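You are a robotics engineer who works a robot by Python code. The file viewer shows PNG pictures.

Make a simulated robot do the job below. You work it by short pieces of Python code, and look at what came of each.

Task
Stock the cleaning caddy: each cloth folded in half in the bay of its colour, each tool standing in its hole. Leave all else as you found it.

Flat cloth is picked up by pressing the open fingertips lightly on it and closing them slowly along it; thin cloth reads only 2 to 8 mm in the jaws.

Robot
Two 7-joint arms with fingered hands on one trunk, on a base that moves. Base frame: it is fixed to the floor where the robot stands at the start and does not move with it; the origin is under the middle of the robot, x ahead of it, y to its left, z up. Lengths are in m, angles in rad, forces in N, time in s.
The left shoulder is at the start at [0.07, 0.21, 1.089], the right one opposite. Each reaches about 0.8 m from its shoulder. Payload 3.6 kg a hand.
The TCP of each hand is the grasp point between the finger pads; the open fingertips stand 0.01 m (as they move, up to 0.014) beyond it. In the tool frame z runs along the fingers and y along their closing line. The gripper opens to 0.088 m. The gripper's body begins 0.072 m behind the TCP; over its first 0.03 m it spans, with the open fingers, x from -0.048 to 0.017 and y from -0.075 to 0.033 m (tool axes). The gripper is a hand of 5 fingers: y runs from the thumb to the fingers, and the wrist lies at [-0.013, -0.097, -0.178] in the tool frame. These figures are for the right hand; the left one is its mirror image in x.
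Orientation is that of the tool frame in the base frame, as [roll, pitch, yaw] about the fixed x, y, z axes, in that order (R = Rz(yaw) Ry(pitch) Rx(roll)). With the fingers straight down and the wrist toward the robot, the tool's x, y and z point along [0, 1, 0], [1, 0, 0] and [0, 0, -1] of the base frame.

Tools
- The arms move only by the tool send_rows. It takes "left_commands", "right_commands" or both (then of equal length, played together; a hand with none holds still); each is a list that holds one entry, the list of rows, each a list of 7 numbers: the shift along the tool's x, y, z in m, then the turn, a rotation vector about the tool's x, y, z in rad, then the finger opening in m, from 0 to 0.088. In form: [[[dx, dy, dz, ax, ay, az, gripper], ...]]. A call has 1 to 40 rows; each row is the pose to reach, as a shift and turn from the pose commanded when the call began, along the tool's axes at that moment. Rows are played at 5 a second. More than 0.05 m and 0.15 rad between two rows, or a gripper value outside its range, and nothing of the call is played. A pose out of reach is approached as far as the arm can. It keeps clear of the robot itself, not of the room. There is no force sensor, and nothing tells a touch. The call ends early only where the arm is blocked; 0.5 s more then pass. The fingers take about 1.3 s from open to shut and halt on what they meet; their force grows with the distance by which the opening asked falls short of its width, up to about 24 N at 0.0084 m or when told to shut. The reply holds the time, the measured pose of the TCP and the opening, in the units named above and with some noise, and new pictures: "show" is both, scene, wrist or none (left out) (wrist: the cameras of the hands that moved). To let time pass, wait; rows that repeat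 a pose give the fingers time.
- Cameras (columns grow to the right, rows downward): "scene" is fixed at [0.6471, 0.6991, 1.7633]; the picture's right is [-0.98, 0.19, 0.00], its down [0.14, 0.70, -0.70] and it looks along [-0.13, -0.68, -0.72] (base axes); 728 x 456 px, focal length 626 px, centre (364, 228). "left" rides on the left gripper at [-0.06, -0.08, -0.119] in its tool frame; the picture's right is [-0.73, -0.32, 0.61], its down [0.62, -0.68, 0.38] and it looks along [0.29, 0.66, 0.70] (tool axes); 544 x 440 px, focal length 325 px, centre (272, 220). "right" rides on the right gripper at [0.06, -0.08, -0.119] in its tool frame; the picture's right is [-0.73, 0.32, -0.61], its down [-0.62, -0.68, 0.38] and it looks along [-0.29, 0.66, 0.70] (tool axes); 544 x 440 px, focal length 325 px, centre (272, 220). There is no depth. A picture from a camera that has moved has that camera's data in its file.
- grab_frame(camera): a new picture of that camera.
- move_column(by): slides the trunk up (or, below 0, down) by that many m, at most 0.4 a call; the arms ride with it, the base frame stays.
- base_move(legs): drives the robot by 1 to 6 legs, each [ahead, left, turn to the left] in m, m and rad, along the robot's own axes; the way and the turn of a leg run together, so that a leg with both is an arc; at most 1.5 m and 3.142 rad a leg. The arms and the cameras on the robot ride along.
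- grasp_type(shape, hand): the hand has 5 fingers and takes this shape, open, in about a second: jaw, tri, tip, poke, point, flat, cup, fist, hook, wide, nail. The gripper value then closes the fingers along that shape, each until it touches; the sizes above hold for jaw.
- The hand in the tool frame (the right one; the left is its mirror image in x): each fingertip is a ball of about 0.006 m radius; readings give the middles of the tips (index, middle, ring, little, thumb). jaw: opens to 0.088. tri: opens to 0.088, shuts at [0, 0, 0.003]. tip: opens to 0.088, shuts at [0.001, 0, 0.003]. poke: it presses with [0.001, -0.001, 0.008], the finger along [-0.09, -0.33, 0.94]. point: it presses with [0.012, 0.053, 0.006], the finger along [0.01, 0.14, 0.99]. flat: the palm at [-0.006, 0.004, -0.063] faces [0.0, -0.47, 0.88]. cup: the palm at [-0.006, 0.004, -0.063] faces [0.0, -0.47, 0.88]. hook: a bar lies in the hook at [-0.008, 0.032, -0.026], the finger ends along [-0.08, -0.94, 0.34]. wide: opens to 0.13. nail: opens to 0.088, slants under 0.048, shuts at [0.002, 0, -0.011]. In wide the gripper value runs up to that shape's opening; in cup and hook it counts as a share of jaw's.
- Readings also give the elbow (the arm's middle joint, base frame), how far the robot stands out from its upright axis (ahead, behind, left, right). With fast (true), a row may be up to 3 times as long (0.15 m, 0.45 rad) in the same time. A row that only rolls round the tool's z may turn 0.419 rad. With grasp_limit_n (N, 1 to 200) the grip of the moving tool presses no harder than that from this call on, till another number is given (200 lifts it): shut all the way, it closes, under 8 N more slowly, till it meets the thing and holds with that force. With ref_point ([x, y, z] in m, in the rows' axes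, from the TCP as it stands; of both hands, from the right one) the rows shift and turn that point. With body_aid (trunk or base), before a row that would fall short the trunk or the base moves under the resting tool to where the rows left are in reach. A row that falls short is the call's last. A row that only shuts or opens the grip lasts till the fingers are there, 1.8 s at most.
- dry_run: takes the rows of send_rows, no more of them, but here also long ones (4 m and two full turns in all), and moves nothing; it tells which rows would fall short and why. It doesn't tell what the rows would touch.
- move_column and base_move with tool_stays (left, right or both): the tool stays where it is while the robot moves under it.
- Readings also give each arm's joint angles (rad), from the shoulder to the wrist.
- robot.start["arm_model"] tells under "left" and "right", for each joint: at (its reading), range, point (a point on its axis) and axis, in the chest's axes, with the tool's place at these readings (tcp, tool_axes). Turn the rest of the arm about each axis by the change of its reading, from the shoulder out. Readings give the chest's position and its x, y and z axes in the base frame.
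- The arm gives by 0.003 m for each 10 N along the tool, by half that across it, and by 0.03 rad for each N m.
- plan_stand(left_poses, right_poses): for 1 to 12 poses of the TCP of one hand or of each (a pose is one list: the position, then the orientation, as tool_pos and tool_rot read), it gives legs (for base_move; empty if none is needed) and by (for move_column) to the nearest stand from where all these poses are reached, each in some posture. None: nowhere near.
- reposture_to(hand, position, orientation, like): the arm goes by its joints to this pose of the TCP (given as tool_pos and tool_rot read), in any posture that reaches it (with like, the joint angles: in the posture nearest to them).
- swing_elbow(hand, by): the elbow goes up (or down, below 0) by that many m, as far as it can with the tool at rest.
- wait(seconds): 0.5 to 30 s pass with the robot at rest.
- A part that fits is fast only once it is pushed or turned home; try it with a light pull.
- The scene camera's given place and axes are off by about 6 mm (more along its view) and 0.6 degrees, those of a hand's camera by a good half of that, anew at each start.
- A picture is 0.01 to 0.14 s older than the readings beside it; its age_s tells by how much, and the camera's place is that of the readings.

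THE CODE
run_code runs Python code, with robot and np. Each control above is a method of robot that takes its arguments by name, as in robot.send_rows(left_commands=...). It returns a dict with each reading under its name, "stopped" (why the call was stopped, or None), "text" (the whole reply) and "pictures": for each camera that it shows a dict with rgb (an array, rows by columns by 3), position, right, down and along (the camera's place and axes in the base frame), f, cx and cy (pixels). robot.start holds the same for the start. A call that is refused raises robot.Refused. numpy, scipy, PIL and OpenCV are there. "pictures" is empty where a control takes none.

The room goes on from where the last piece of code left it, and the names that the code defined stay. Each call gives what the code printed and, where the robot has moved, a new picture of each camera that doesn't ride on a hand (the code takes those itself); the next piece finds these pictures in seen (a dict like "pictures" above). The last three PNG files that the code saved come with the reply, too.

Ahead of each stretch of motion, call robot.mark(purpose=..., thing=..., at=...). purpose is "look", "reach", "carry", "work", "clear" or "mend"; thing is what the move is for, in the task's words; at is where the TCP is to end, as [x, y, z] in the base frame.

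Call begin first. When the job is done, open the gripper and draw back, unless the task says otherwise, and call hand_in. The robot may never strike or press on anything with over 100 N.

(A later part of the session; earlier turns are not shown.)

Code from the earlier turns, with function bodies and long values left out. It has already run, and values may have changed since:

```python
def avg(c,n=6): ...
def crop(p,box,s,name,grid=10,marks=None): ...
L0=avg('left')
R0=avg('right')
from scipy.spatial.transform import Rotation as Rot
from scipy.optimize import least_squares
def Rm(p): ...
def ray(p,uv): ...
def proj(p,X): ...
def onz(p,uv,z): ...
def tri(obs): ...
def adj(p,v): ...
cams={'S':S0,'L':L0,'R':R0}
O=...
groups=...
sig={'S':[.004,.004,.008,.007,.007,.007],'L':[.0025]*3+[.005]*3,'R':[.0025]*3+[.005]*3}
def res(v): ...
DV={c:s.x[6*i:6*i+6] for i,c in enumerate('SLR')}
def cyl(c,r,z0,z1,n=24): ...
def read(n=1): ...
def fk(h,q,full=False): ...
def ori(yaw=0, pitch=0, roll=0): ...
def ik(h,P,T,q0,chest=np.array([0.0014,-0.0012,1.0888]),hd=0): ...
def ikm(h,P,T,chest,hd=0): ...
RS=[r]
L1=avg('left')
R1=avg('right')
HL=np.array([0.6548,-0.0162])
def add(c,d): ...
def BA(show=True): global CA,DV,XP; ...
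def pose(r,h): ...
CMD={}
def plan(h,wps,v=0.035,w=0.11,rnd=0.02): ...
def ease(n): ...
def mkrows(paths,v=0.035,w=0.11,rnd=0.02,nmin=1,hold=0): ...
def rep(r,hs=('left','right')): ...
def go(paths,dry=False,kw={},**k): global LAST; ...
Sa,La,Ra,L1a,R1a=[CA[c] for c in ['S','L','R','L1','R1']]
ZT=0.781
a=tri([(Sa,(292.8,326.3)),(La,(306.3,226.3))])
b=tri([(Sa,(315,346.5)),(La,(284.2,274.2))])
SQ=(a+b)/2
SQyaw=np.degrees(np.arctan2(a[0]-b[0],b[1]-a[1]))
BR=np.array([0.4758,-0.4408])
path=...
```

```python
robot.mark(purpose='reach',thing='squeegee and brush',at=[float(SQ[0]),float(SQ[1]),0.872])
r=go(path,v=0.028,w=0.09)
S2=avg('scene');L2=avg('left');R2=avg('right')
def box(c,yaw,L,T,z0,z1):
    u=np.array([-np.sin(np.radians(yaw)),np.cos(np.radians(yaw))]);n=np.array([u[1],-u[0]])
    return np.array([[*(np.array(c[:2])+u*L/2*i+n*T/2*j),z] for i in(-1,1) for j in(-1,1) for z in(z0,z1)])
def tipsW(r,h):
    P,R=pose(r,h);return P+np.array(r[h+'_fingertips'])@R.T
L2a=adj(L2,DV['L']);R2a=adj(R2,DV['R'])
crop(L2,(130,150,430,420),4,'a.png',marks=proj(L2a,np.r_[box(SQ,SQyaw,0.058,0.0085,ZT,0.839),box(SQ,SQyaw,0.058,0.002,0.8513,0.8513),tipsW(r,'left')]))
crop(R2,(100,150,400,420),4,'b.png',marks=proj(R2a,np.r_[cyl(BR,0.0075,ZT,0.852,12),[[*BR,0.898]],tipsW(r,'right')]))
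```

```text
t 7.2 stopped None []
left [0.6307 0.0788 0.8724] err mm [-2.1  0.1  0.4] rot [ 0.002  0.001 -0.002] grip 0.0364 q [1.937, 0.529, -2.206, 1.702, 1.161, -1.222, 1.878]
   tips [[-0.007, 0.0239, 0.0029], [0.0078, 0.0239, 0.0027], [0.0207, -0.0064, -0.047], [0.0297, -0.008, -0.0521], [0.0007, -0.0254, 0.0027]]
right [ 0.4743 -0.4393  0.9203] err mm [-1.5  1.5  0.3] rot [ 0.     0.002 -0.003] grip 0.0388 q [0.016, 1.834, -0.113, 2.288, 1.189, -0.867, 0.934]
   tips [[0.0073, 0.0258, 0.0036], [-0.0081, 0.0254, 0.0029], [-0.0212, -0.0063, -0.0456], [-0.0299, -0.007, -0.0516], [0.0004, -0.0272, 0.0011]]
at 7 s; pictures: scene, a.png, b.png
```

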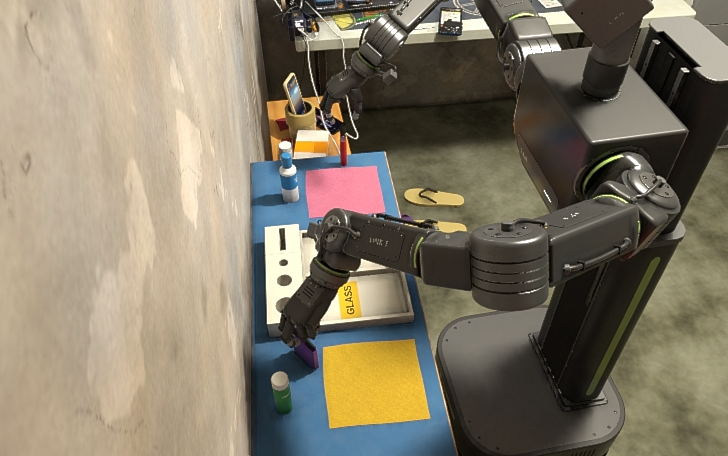

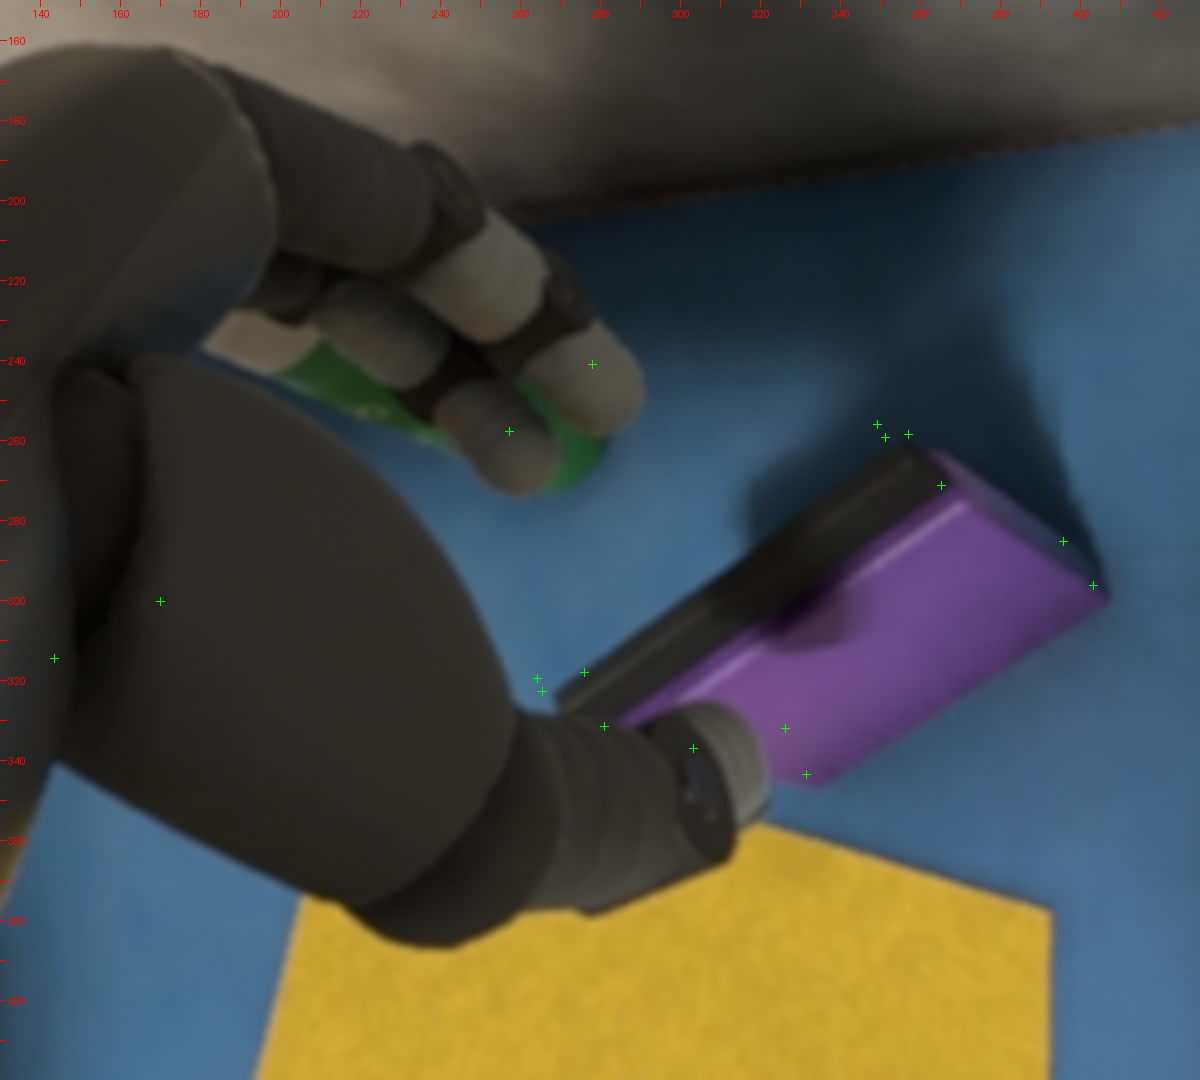

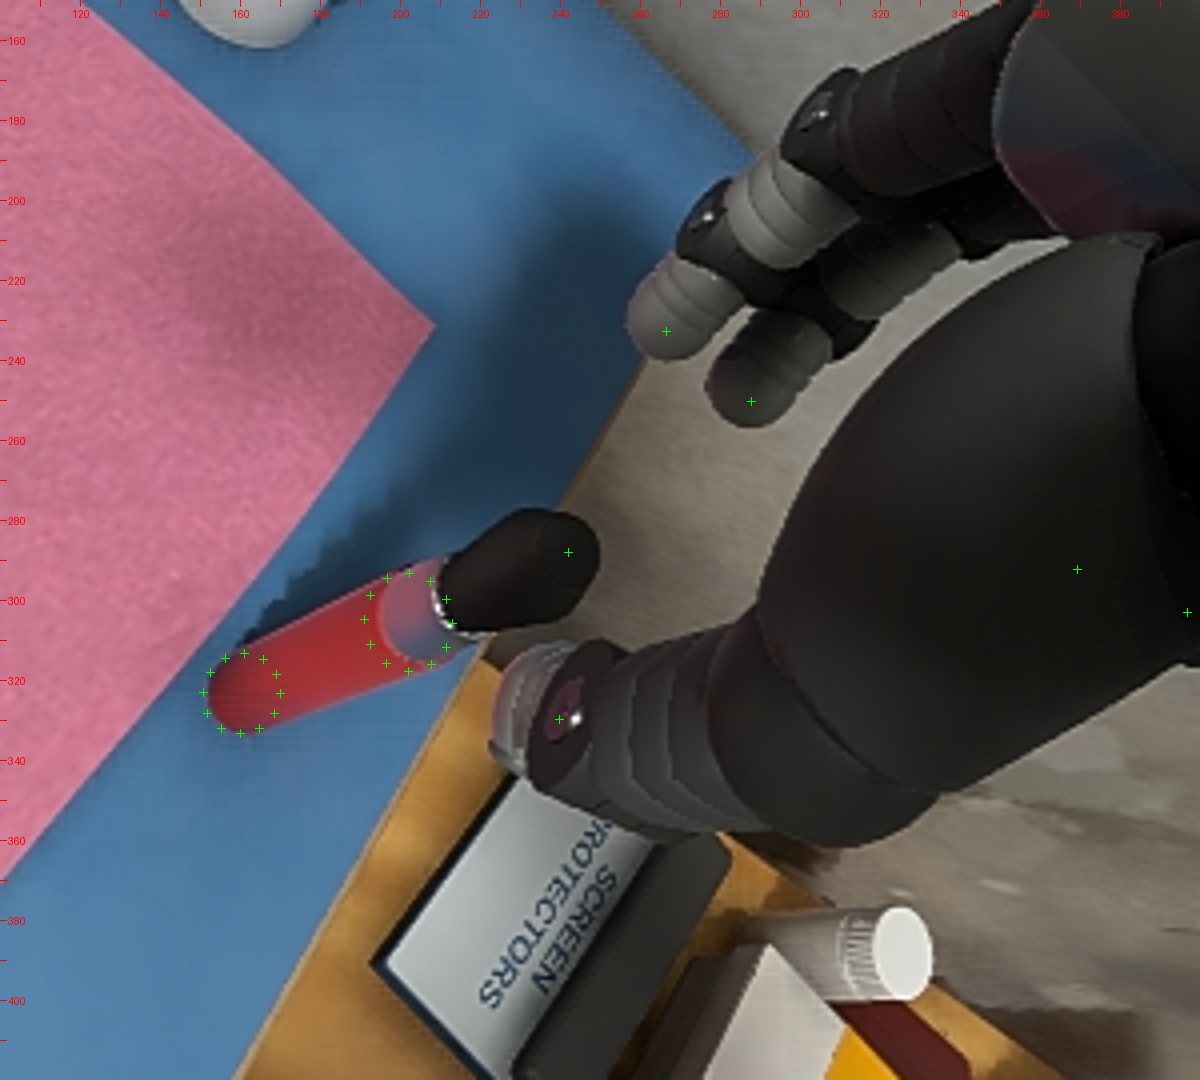

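```python
r2=r
def mount(p,P,R): return R.T@(p['position']-P),R.T@Rm(p)
for h,ps in (('left',[L0,L1,L2]),('right',[R0,R1,R2])):
    for p,rr in zip(ps,[robot.start,RS[-1],r2]):
        m=mount(p,*pose(rr,h));print(h,m[0],m[1].T.ravel())
crop(L2,(235,220,305,285),14,'a.png',5)
crop(R2,(245,205,315,270),14,'b.png',5)
crop(L2,(260,245,420,390),7,'c.png')
```

```text
left [-0.0593 -0.0807 -0.1177] [-0.7263 -0.3229  0.6067  0.6234 -0.6812  0.3837  0.2893  0.657   0.6962]
left [-0.061  -0.0786 -0.1193] [-0.7254 -0.3228  0.608   0.6245 -0.6799  0.3842  0.2893  0.6585  0.6947]
left [-0.0604 -0.0797 -0.1178] [-0.7269 -0.3212  0.6069  0.621  -0.6846  0.3816  0.2928  0.6543  0.6973]
right [ 0.0606 -0.0799 -0.1195] [-0.7271  0.3234 -0.6056 -0.6234 -0.6806  0.385  -0.2876  0.6574  0.6965]
right [ 0.0614 -0.0791 -0.1193] [-0.7276  0.3244 -0.6045 -0.6234 -0.6806  0.3851 -0.2866  0.657   0.6974]
right [ 0.0608 -0.0794 -0.1198] [-0.7275  0.3235 -0.605  -0.6231 -0.6805  0.3854 -0.2871  0.6573  0.6968]
at 7 s; pictures: a.png, b.png, c.png
```

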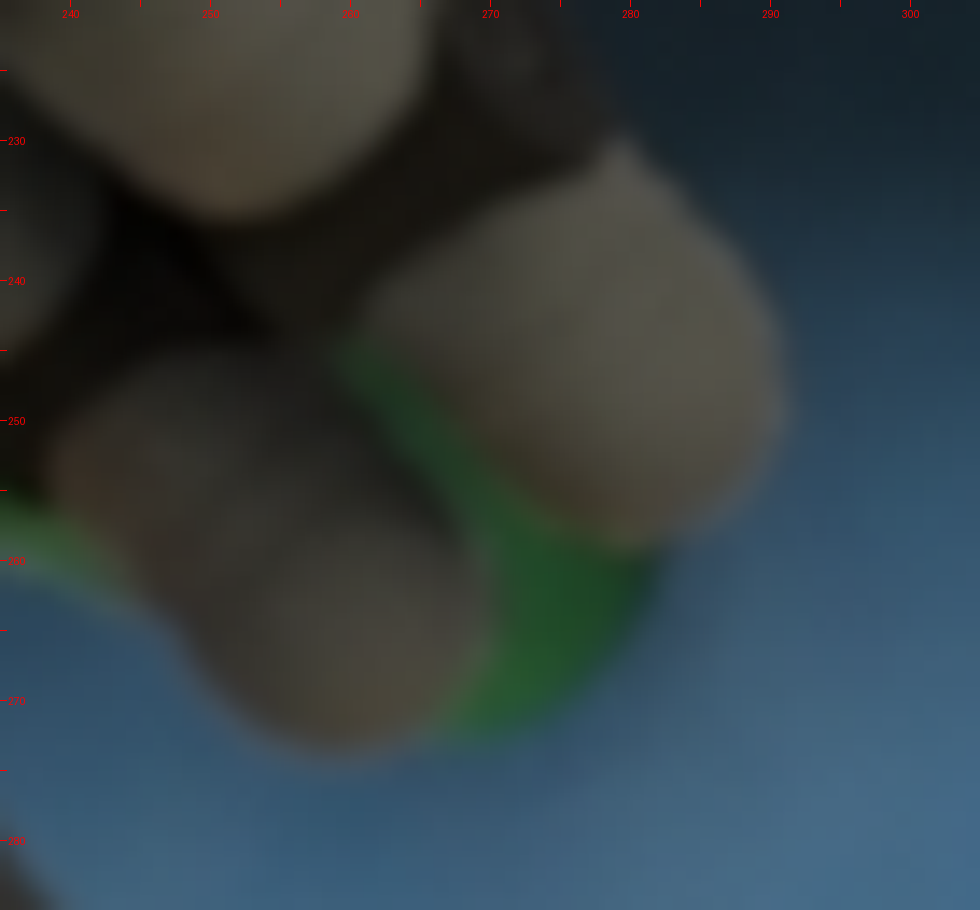

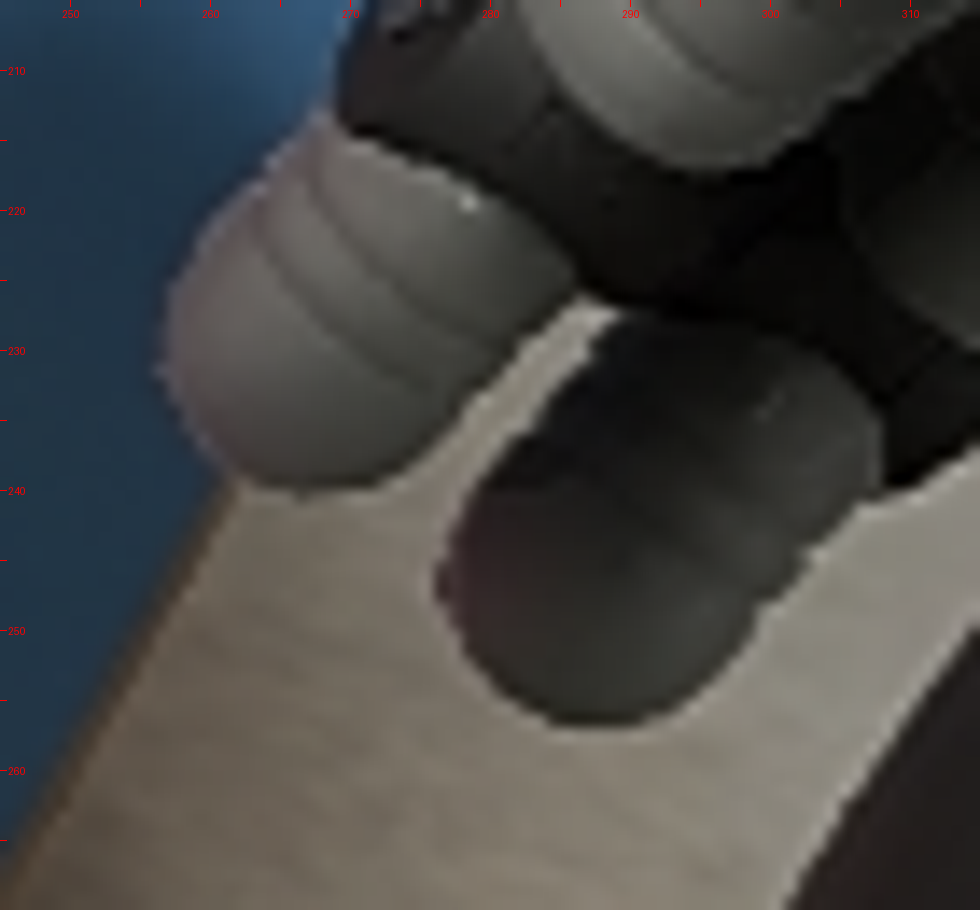

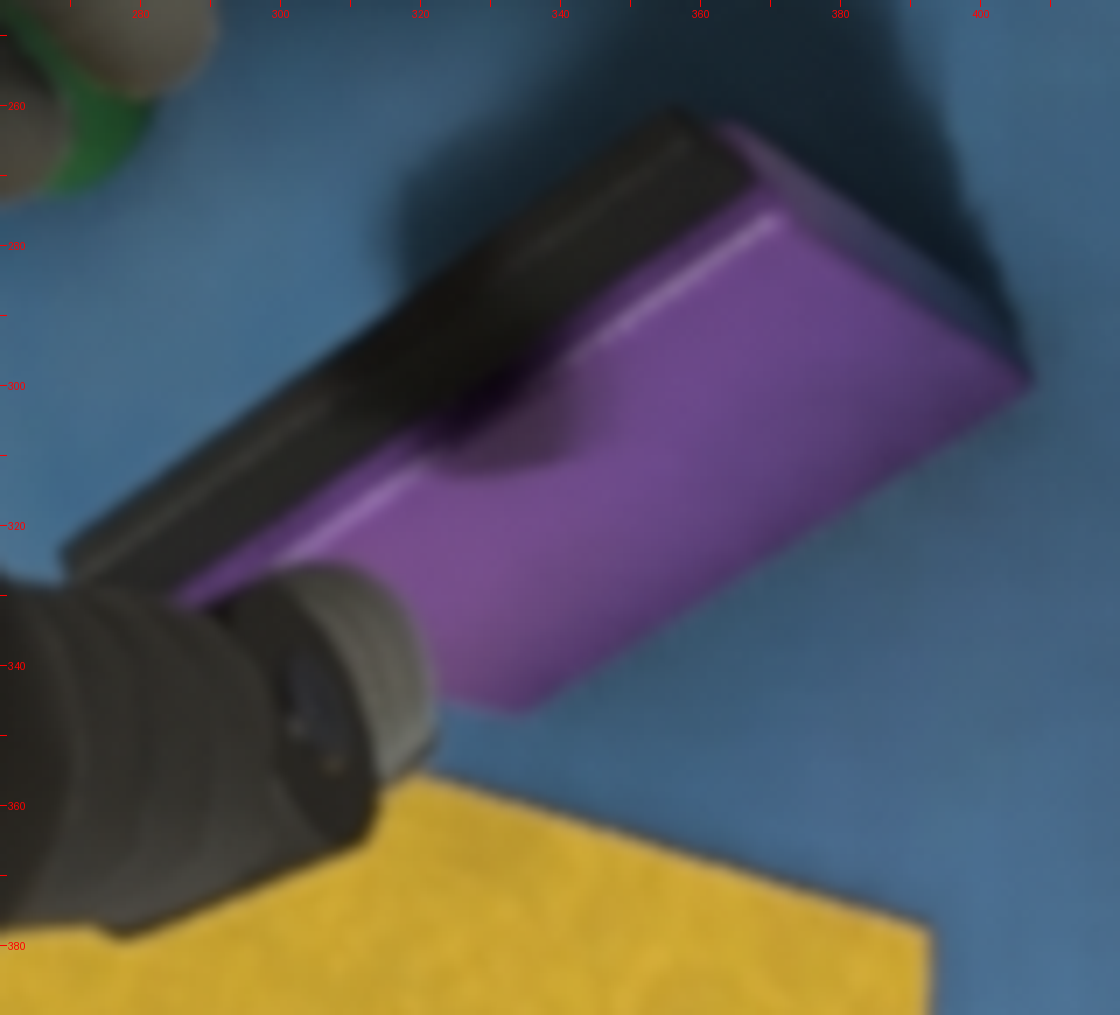

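```python
def orth(M):
    u,_,vt=np.linalg.svd(M);return u@vt
MT={'L':(np.array([-0.0603,-0.0796,-0.119]),orth(np.array([[-0.727,-0.3230,0.606],[0.6232,-0.681,0.3845],[0.2882,0.657,0.6966]]).T)),
    'R':(np.array([0.0603,-0.0796,-0.119]),orth(np.array([[-0.727,0.3230,-0.606],[-0.6232,-0.681,0.3845],[-0.2882,0.657,0.6966]]).T))}
def toolcam(c):
    p=dict(L0);p['position']=MT[c][0];p['right'],p['down'],p['along']=MT[c][1].T;return p
def toolpose(p,c):
    R=Rm(p)@MT[c][1].T;return p['position']-R@MT[c][0],R
TIPS=[('L',r2['left_fingertips'][0],(280,247.8)),('L',r2['left_fingertips'][1],(259.2,262.8)),('R',r2['right_fingertips'][0],(267.7,229)),('R',r2['right_fingertips'][1],(287.3,245.7))]
cams.update({'L2':L2,'R2':R2})
add('L2',{'ye+-':(393,377.7),'sqt1':(357.2,261.5),'sqt2':(269,325.5),'sqb1':(408,299.5),'sqb2':(334.3,347.3)})
add('R2',{'pk+-':(208.7,231.3),'brt':(242.5,286),'brb':(161,324)})
add('S',{'sqt1':(292.8,326.3),'sqt2':(315,346.5),'sqb2':(318.8,367.2)})
add('L',{'sqt1':(306.3,226.3),'sqt2':(284.2,274.2),'sqb1':(338.3,247.3),'sqb2':(319.5,290.3)})
add('L1',{'sqb1':(290.3,319)});add('R',{'brb':(179,290.5)});add('R1',{'brb':(83.3,268.7)})
groups[0]+=['sqb1','sqb2']
def BA(show=True):
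    global DV,XP,CA
    names=[n for n in O if len(O[n])>1];cl=list(cams);hc=[c for c in cl if c[0]!='S']
    X0=np.array([tri([(cams[c],uv) for c,uv in O[n].items()]) for n in names])
    nb=18+6*len(hc)
    def getc(v):
        cs={}
        for c in cl:
            i='SLR'.index(c[0]);d=v[6*i:6*i+6].copy()
            if c in hc: j=hc.index(c);d=d+v[18+6*j:24+6*j]
            cs[c]=adj(cams[c],d)
        return cs
    def res(v):
        cs=getc(v);X=v[nb:].reshape(-1,3);r=[]
        for i,c in enumerate('SLR'): r+=list(v[6*i:6*i+6]/sig[c])
        r+=list(v[18:nb]/np.tile([.0005]*3+[.0015]*3,len(hc)))
        for n,x in zip(names,X):
            for c,uv in O[n].items(): r+=list((proj(cs[c],x)-uv)/0.45)
        for g in groups:
            z=np.array([X[names.index(n),2] for n in g]); r+=list((z-z.mean())/0.0006)
        for c,t,uv in TIPS:
            i='SLR'.index(c);r+=list((proj(adj(toolcam(c),v[6*i:6*i+6]),t)-uv)/1.2)
        return np.array(r)
    s=least_squares(res,np.r_[np.zeros(nb),X0.ravel()])
    DV={c:s.x[6*i:6*i+6] for i,c in enumerate('SLR')};CA=getc(s.x)
    XP=dict(zip(names,s.x[nb:].reshape(-1,3)))
    cov=np.linalg.inv(s.jac.T@s.jac);sd=np.sqrt(np.diag(cov))[nb:].reshape(-1,3)
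    if show:
        print(s.cost,len(s.fun)-len(s.x));print(s.x[:nb].reshape(-1,6));print('tipres',s.fun[-2*len(TIPS):]*1.2)
        for n,d in zip(names,sd): print(n,XP[n],d)
BA()
print(toolpose(L2,'L')[0],toolpose(R2,'R')[0])
print(np.array([robot.grab_frame(camera='left')['pictures']['left']['position'] for i in range(4)]))
```

```text
36.74462826741878 134
[[ 0.002   0.0046  0.0064 -0.0028 -0.0038 -0.0003]
 [-0.0026 -0.0046  0.001  -0.0022  0.0017  0.0026]
 [ 0.0008  0.0035 -0.0006 -0.0021  0.0019  0.0012]
 [ 0.0004 -0.0006  0.0005  0.0014  0.0003 -0.0003]
 [-0.     -0.0002 -0.0002  0.     -0.0004 -0.001 ]
 [ 0.      0.0006 -0.0005 -0.002   0.0007  0.0008]
 [ 0.0001 -0.0001  0.     -0.0009 -0.0002  0.0006]
 [-0.0004 -0.0002  0.0001  0.0005 -0.0007 -0.0002]
 [ 0.      0.0002  0.0002  0.001   0.0009  0.0005]]
tipres [-0.2089 -0.8798 -0.192   0.8477 -1.0966 -0.2897  0.8622  0.6926]
pk++ [ 0.581  -0.2753  0.7837] [0.0012 0.0008 0.0017]
pk+- [ 0.5688 -0.4339  0.784 ] [0.0014 0.0009 0.0017]
pk-- [ 0.4008 -0.4199  0.7837] [0.0012 0.001  0.0017]
tb+- [ 0.6938 -0.4903  0.7831] [0.0019 0.0012 0.0018]
tb-- [ 0.3699 -0.4713  0.7834] [0.0012 0.001  0.0017]
ye+- [0.5997 0.0588 0.7838] [0.0009 0.0009 0.0017]
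cap [ 0.6121 -0.3492  0.9064] [0.0014 0.0007 0.0015]
bl+- [ 0.6777 -0.2269  0.825 ] [0.0013 0.0008 0.0016]
bl-- [ 0.6073 -0.2221  0.8248] [0.0012 0.0008 0.0016]
bl++ [0.693  0.0182 0.8246] [0.0012 0.001  0.0016]
bl-+ [0.6235 0.0226 0.8247] [0.001  0.0009 0.0016]
hS [ 0.6489 -0.1221  0.8246] [0.0011 0.0008 0.0016]
hM [ 0.6517 -0.0775  0.8244] [0.0011 0.0008 0.0016]
hL [ 0.6555 -0.018   0.8242] [0.0011 0.0009 0.0016]
sl+- [ 0.6491 -0.2172  0.8246] [0.0012 0.0008 0.0016]
sl-- [ 0.6374 -0.2162  0.8245] [0.0012 0.0008 0.0016]
sl++ [ 0.6528 -0.1551  0.8247] [0.0012 0.0008 0.0016]
sl-+ [ 0.6411 -0.1544  0.8246] [0.0012 0.0008 0.0016]
gl+- [ 0.552  -0.0807  0.7888] [0.0009 0.0007 0.0017]
gl-- [ 0.5129 -0.0782  0.7887] [0.0009 0.0007 0.0017]
gl++ [0.5571 0.0079 0.7887] [0.0009 0.0008 0.0017]
gl-+ [0.5183 0.0101 0.7887] [0.0008 0.0008 0.0017]
in-+ [0.4292 0.0268 0.805 ] [0.0008 0.0009 0.002 ]
ye++ [0.6122 0.2172 0.7838] [0.001  0.0015 0.0017]
brt [ 0.4753 -0.4409  0.8984] [0.0012 0.0008 0.0016]
sqt1 [0.6486 0.0516 0.8526] [0.001  0.001  0.0016]
sqt2 [0.6165 0.1001 0.8527] [0.0008 0.0011 0.0014]
sqb1 [0.6448 0.0493 0.7838] [0.001  0.0009 0.0017]
sqb2 [0.6128 0.098  0.7834] [0.0009 0.0011 0.0017]
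brb [ 0.4738 -0.4403  0.7874] [0.0014 0.0009 0.0026]
[0.6299 0.0789 0.8711] [ 0.4746 -0.4386  0.921 ]
[[ 0.5977 -0.0158  0.99  ]
 [ 0.5977 -0.0158  0.99  ]
 [ 0.5977 -0.0158  0.99  ]
 [ 0.5977 -0.0158  0.99  ]]
at 7 s; pictures: none, as the robot has not moved
```

```python
Sa=CA['S'];ZT=0.7832;ZB=0.8246
SQ=np.array([0.6325,0.0758]);SQyaw=33.5;BR=np.array([0.4750,-0.4407])
OFF={'left':np.array([-0.0024,0.0001,-0.0002]),'right':np.array([-0.0014,0.0018,0.0006])}
tl=np.r_[SQ,0.831]-OFF['left'];tr=np.r_[BR,0.856]-OFF['right']
robot.mark(purpose='reach',thing='squeegee and brush',at=[float(x) for x in tl])
r=go({'left':[(tl+[0,0,0.022],ori(SQyaw),0.032),(tl,None,0.026)],'right':[(tr+[0,0,0.045],None,0.038),(tr,None,0.030)]},v=0.016)
L3=avg('left',3);R3=avg('right',3)
crop(L3,(130,150,430,420),3,'a.png');crop(R3,(100,150,400,420),3,'b.png')
```

```text
t 8.8 stopped None []
left [0.6342 0.0748 0.8318] err mm [-0.7 -0.9  0.6] rot [0.002 0.001 0.001] grip 0.0255 q [1.859, 0.487, -2.241, 1.655, 1.103, -1.169, 1.936]
   tips [[-0.0071, 0.0191, 0.0045], [0.0078, 0.0184, 0.0033], [0.0207, -0.0064, -0.047], [0.0311, -0.0076, -0.0518], [0.0, -0.0199, 0.0018]]
right [ 0.475  -0.441   0.8555] err mm [-1.4  1.5  0.1] rot [ 0.     0.002 -0.003] grip 0.0287 q [-0.257, 1.709, -0.024, 2.264, 0.929, -0.836, 1.014]
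   tips [[0.0069, 0.0207, 0.0037], [-0.0083, 0.021, 0.0028], [-0.0206, -0.0061, -0.047], [-0.0312, -0.0059, -0.0522], [0.0007, -0.0207, 0.0027]]
at 9 s; pictures: scene, a.png, b.png
```

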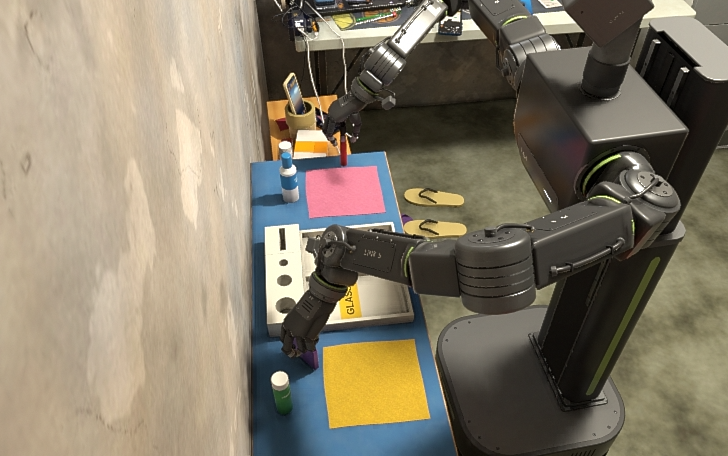

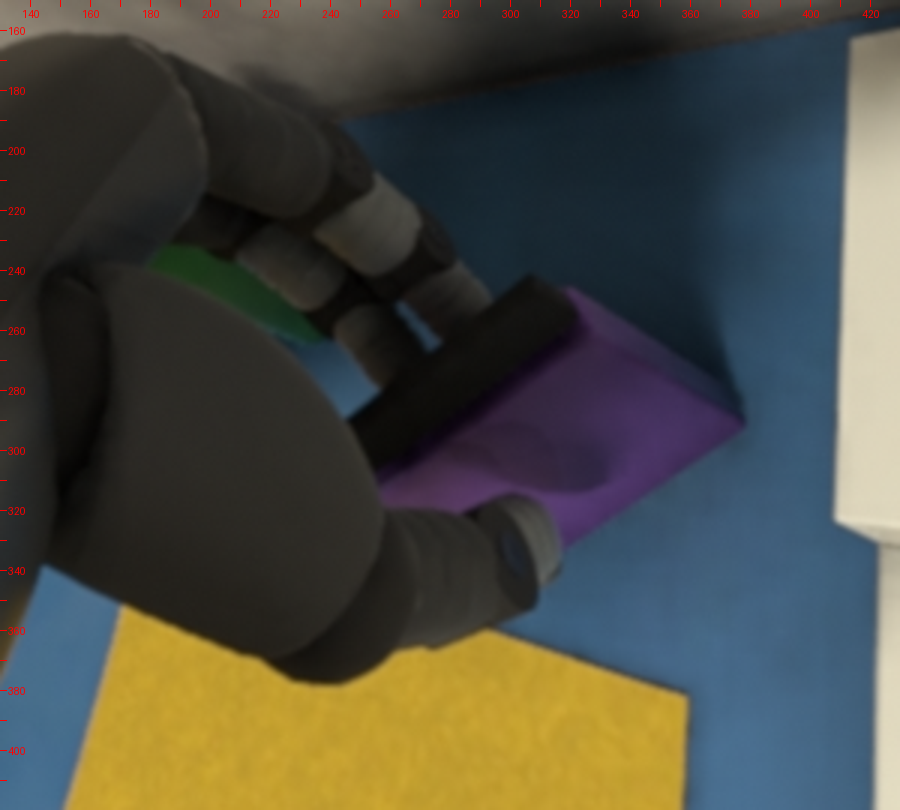

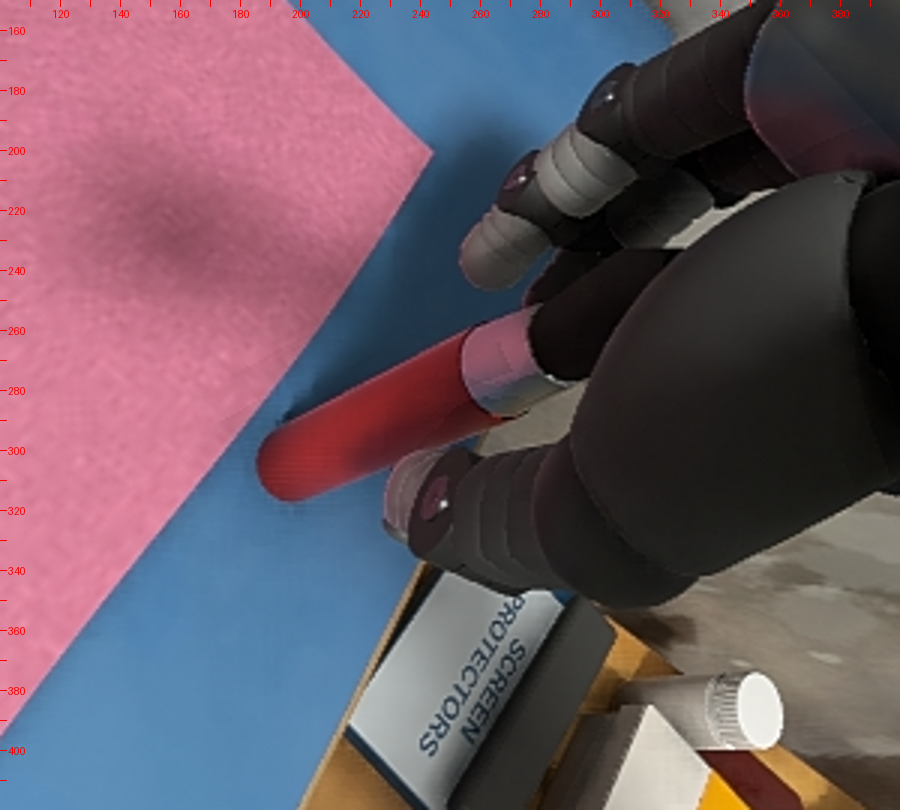

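```python
TL=adj(toolcam('L'),DV['L']);TR=adj(toolcam('R'),DV['R'])
zt=0.8555-ZT
print('brush base in tool',onz(TR,(197.5,304.3),zt),onz(TR,(197.5,304.3),zt-0.003))
print('sq b1 in tool',onz(TL,(378.5,290.5),0.8315-ZT),'t1',onz(TL,(307.5,242.5),0.8315-0.8526))
crop(R3,(170,230,320,340),7,'b.png',marks=proj(TR,np.r_[cyl((0,0),0.007,zt,0,16)]))
```

```text
brush base in tool [-0.0006  0.0008  0.0723] [ 0.0003 -0.0006  0.0693]
sq b1 in tool [-0.0287 -0.0055  0.0483] t1 [-0.0289 -0.0022 -0.0211]
at 9 s; pictures: b.png
```

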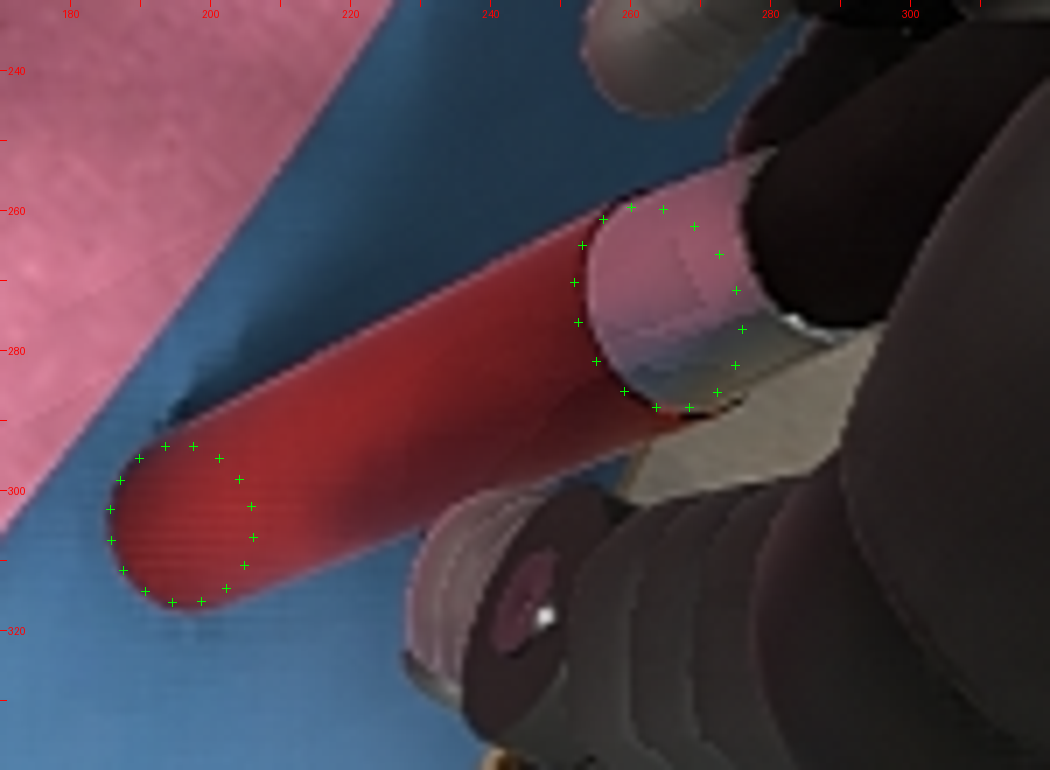

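```python
def grip(d,kw={}):
    global LAST
    r=robot.send_rows(**{h+'_commands':[[[0,0,0,0,0,0,g]]] for h,g in d.items()},**kw)
    for h,g in d.items(): CMD[h][2]=g
    LAST=r;rep(r,list(d));return r
r=grip({'left':0.0,'right':0.0},dict(grasp_limit_n=7))
L4=avg('left',3);R4=avg('right',3)
crop(L4,(200,200,430,380),5,'a.png');crop(R4,(170,230,320,340),7,'b.png',marks=proj(TR,np.r_[cyl((0,0),0.007,zt,0,16)]))
```

```text
t 10.2 stopped None []
left [0.6343 0.0747 0.8318] err mm [-0.6 -1.   0.6] rot [0.002 0.001 0.001] grip 0.0051 q [1.859, 0.487, -2.241, 1.655, 1.103, -1.169, 1.936]
   tips [[-0.0073, 0.0072, 0.0039], [0.0077, 0.0087, 0.0031], [0.0213, -0.0064, -0.0491], [0.0299, -0.0062, -0.0527], [0.0005, -0.0113, 0.002]]
right [ 0.4752 -0.4412  0.8555] err mm [-1.2  1.3  0.1] rot [ 0.     0.002 -0.003] grip 0.0093 q [-0.257, 1.71, -0.024, 2.264, 0.929, -0.836, 1.014]
   tips [[0.0081, 0.0091, 0.004], [-0.0063, 0.0111, 0.0034], [-0.021, -0.0057, -0.0485], [-0.03, -0.0059, -0.0544], [-0.0004, -0.0109, 0.0026]]
at 10 s; pictures: scene, a.png, b.png
```

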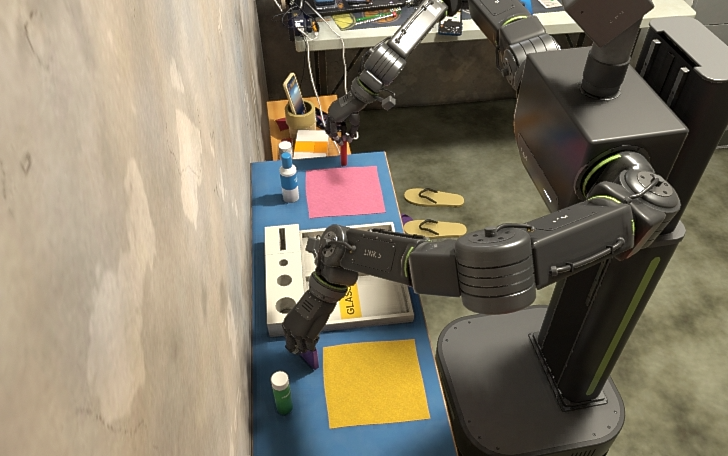

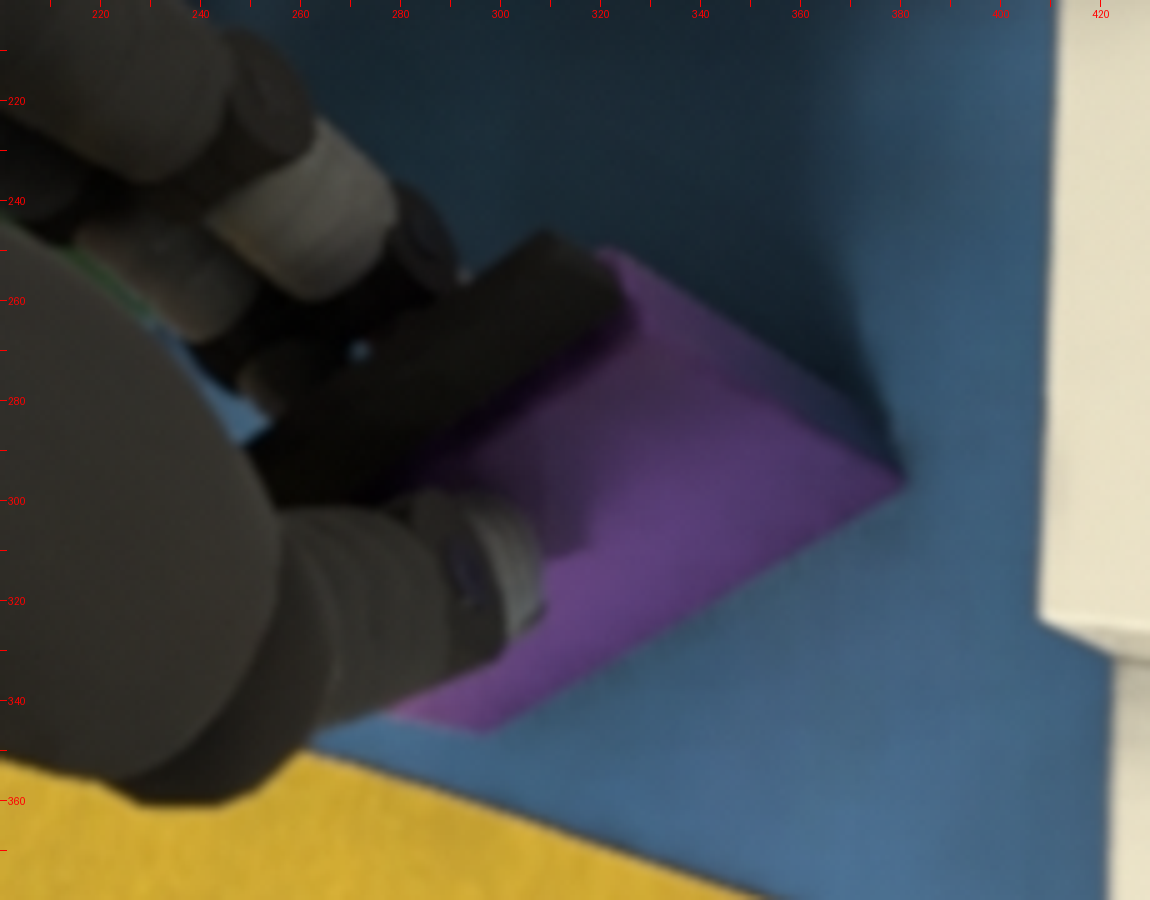

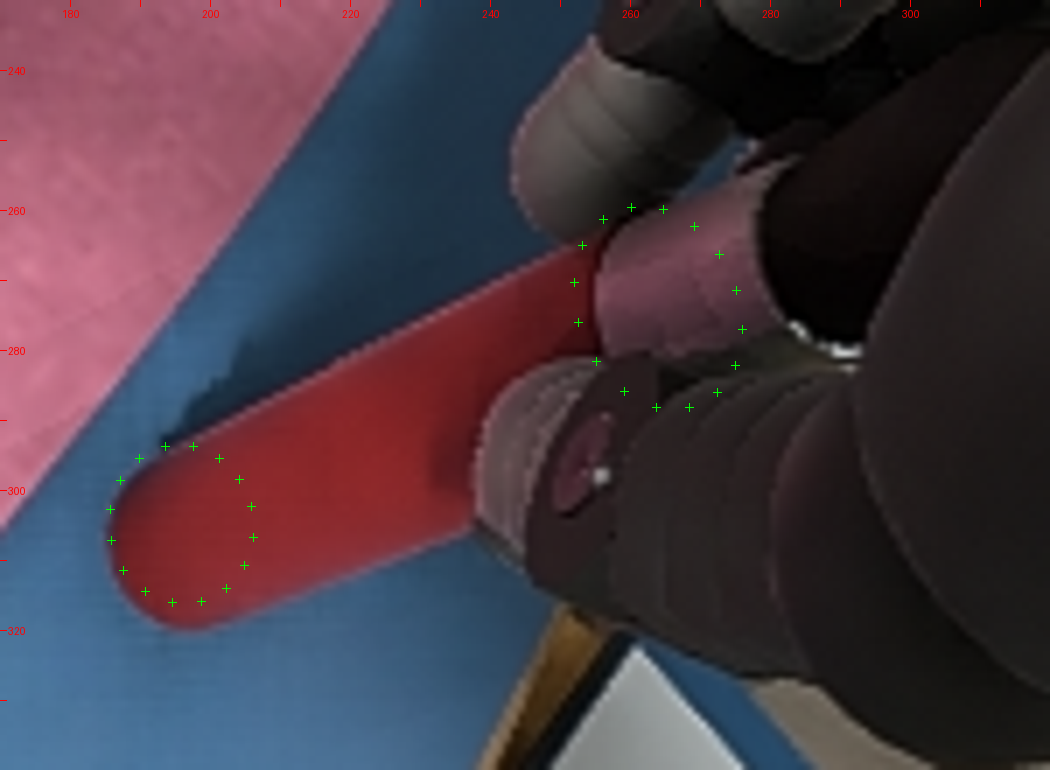

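```python
SL=np.mean([XP[k] for k in ['sl+-','sl--','sl++','sl-+']],0);print(SL)
cl=CMD['left'][0].copy();cr=CMD['right'][0].copy()
tl=np.array([SL[0]+0.003,SL[1],0.879])
path={'left':[(cl+[0,0,0.05],),(cl+[0,-0.04,0.075],ori(28)),(tl+[0,0.035,0.025],ori(-3.5)),(tl+[0,0,0.012],),(tl,)],
      'right':[(cr+[0,0,0.035],),((0.51,-0.375,0.92),ori(15))]}
go(path,dry=True,v=0.026)
robot.mark(purpose='carry',thing='squeegee',at=[float(x) for x in tl])
r=go(path,v=0.026)
S5=avg('scene');L5=avg('left');R5=avg('right');r5=r
crop(S5,(255,190,325,270),12,'c.png',5)
crop(L5,(240,220,440,400),6,'a.png');crop(R5,(0,0,300,340),3,'b.png')
```

```text
[ 0.6451 -0.1857  0.8246]
15 rows every row is in reach
left fingertips at the last pose, as now bent (base frame): [[0.654, -0.193, 0.876], [0.655, -0.18, 0.877], [0.642, -0.165, 0.929], [0.642, -0.156, 0.933], [0.636, -0.185, 0.878]]
right fingertips at the last pose, as now bent (base frame): [[0.515, -0.364, 0.917], [0.521, -0.378, 0.918], [0.508, -0.396, 0.97], [0.511, -0.405, 0.975], [0.498, -0.377, 0.919]]
t 13.8 stopped None []
left [ 0.6473 -0.1859  0.8806] err mm [-0.8 -0.2  1.6] rot [ 0.002 -0.002 -0.004] grip 0.0059 q [1.799, -0.019, -2.018, 1.251, 1.267, -1.014, 1.398]
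   tips [[-0.0078, 0.006, 0.003], [0.0086, 0.0068, 0.0018], [0.0219, -0.0038, -0.055], [0.0305, -0.0046, -0.0589], [0.0005, -0.0113, 0.002]]
right [ 0.5078 -0.3745  0.9213] err mm [-2.2  0.5  1.3] rot [0.006 0.001 0.002] grip 0.0082 q [-0.468, 2.056, 0.305, 2.204, 1.306, -0.634, 0.84]
   tips [[0.0083, 0.008, 0.0043], [-0.0063, 0.0111, 0.0034], [-0.021, -0.0057, -0.0534], [-0.0312, -0.0061, -0.0597], [0.0005, -0.0116, 0.0026]]
at 14 s; pictures: scene, c.png, a.png, b.png
```

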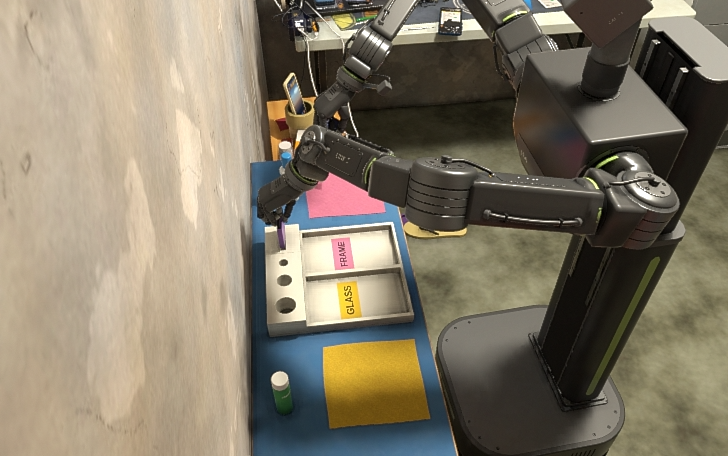

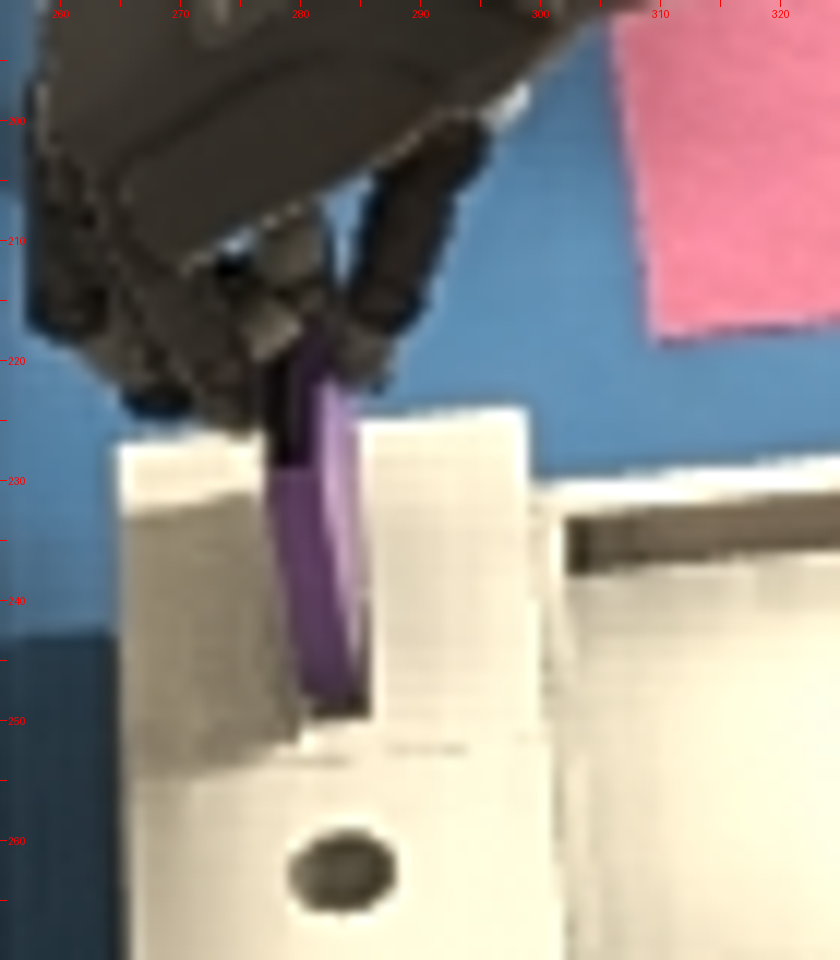

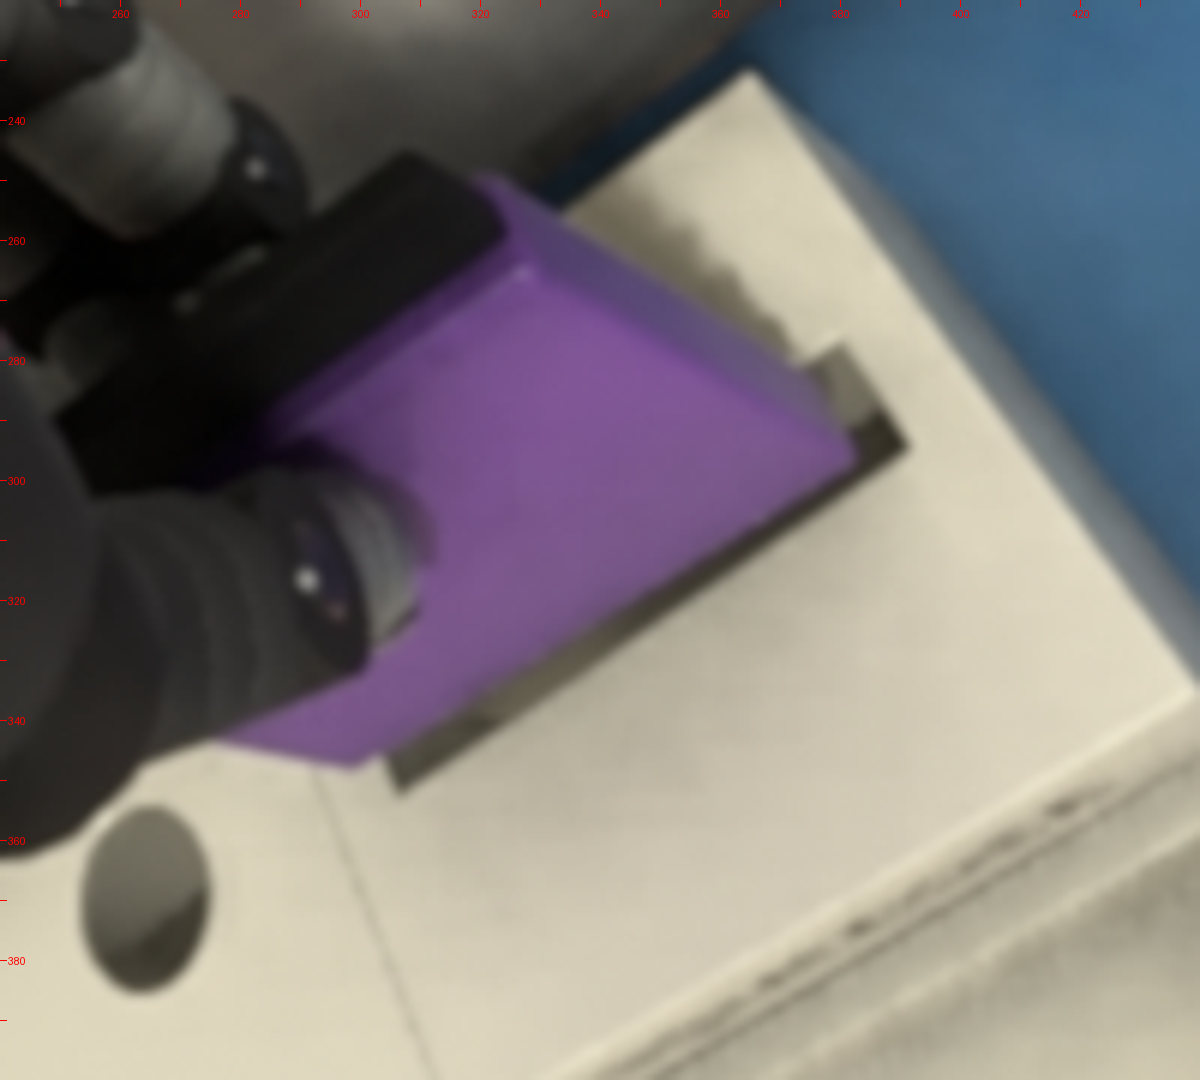

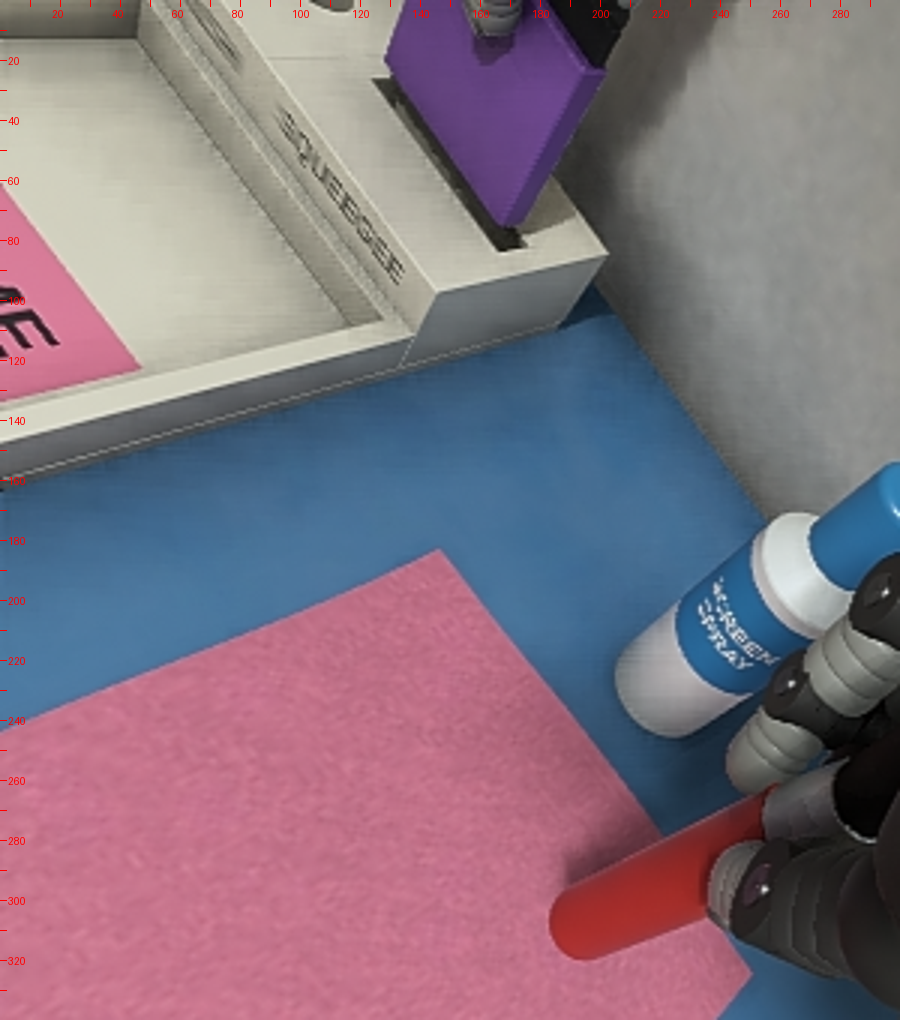

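```python
crop(R5,(110,0,215,105),10,'b.png',5)
```

```text
at 14 s; pictures: b.png
```

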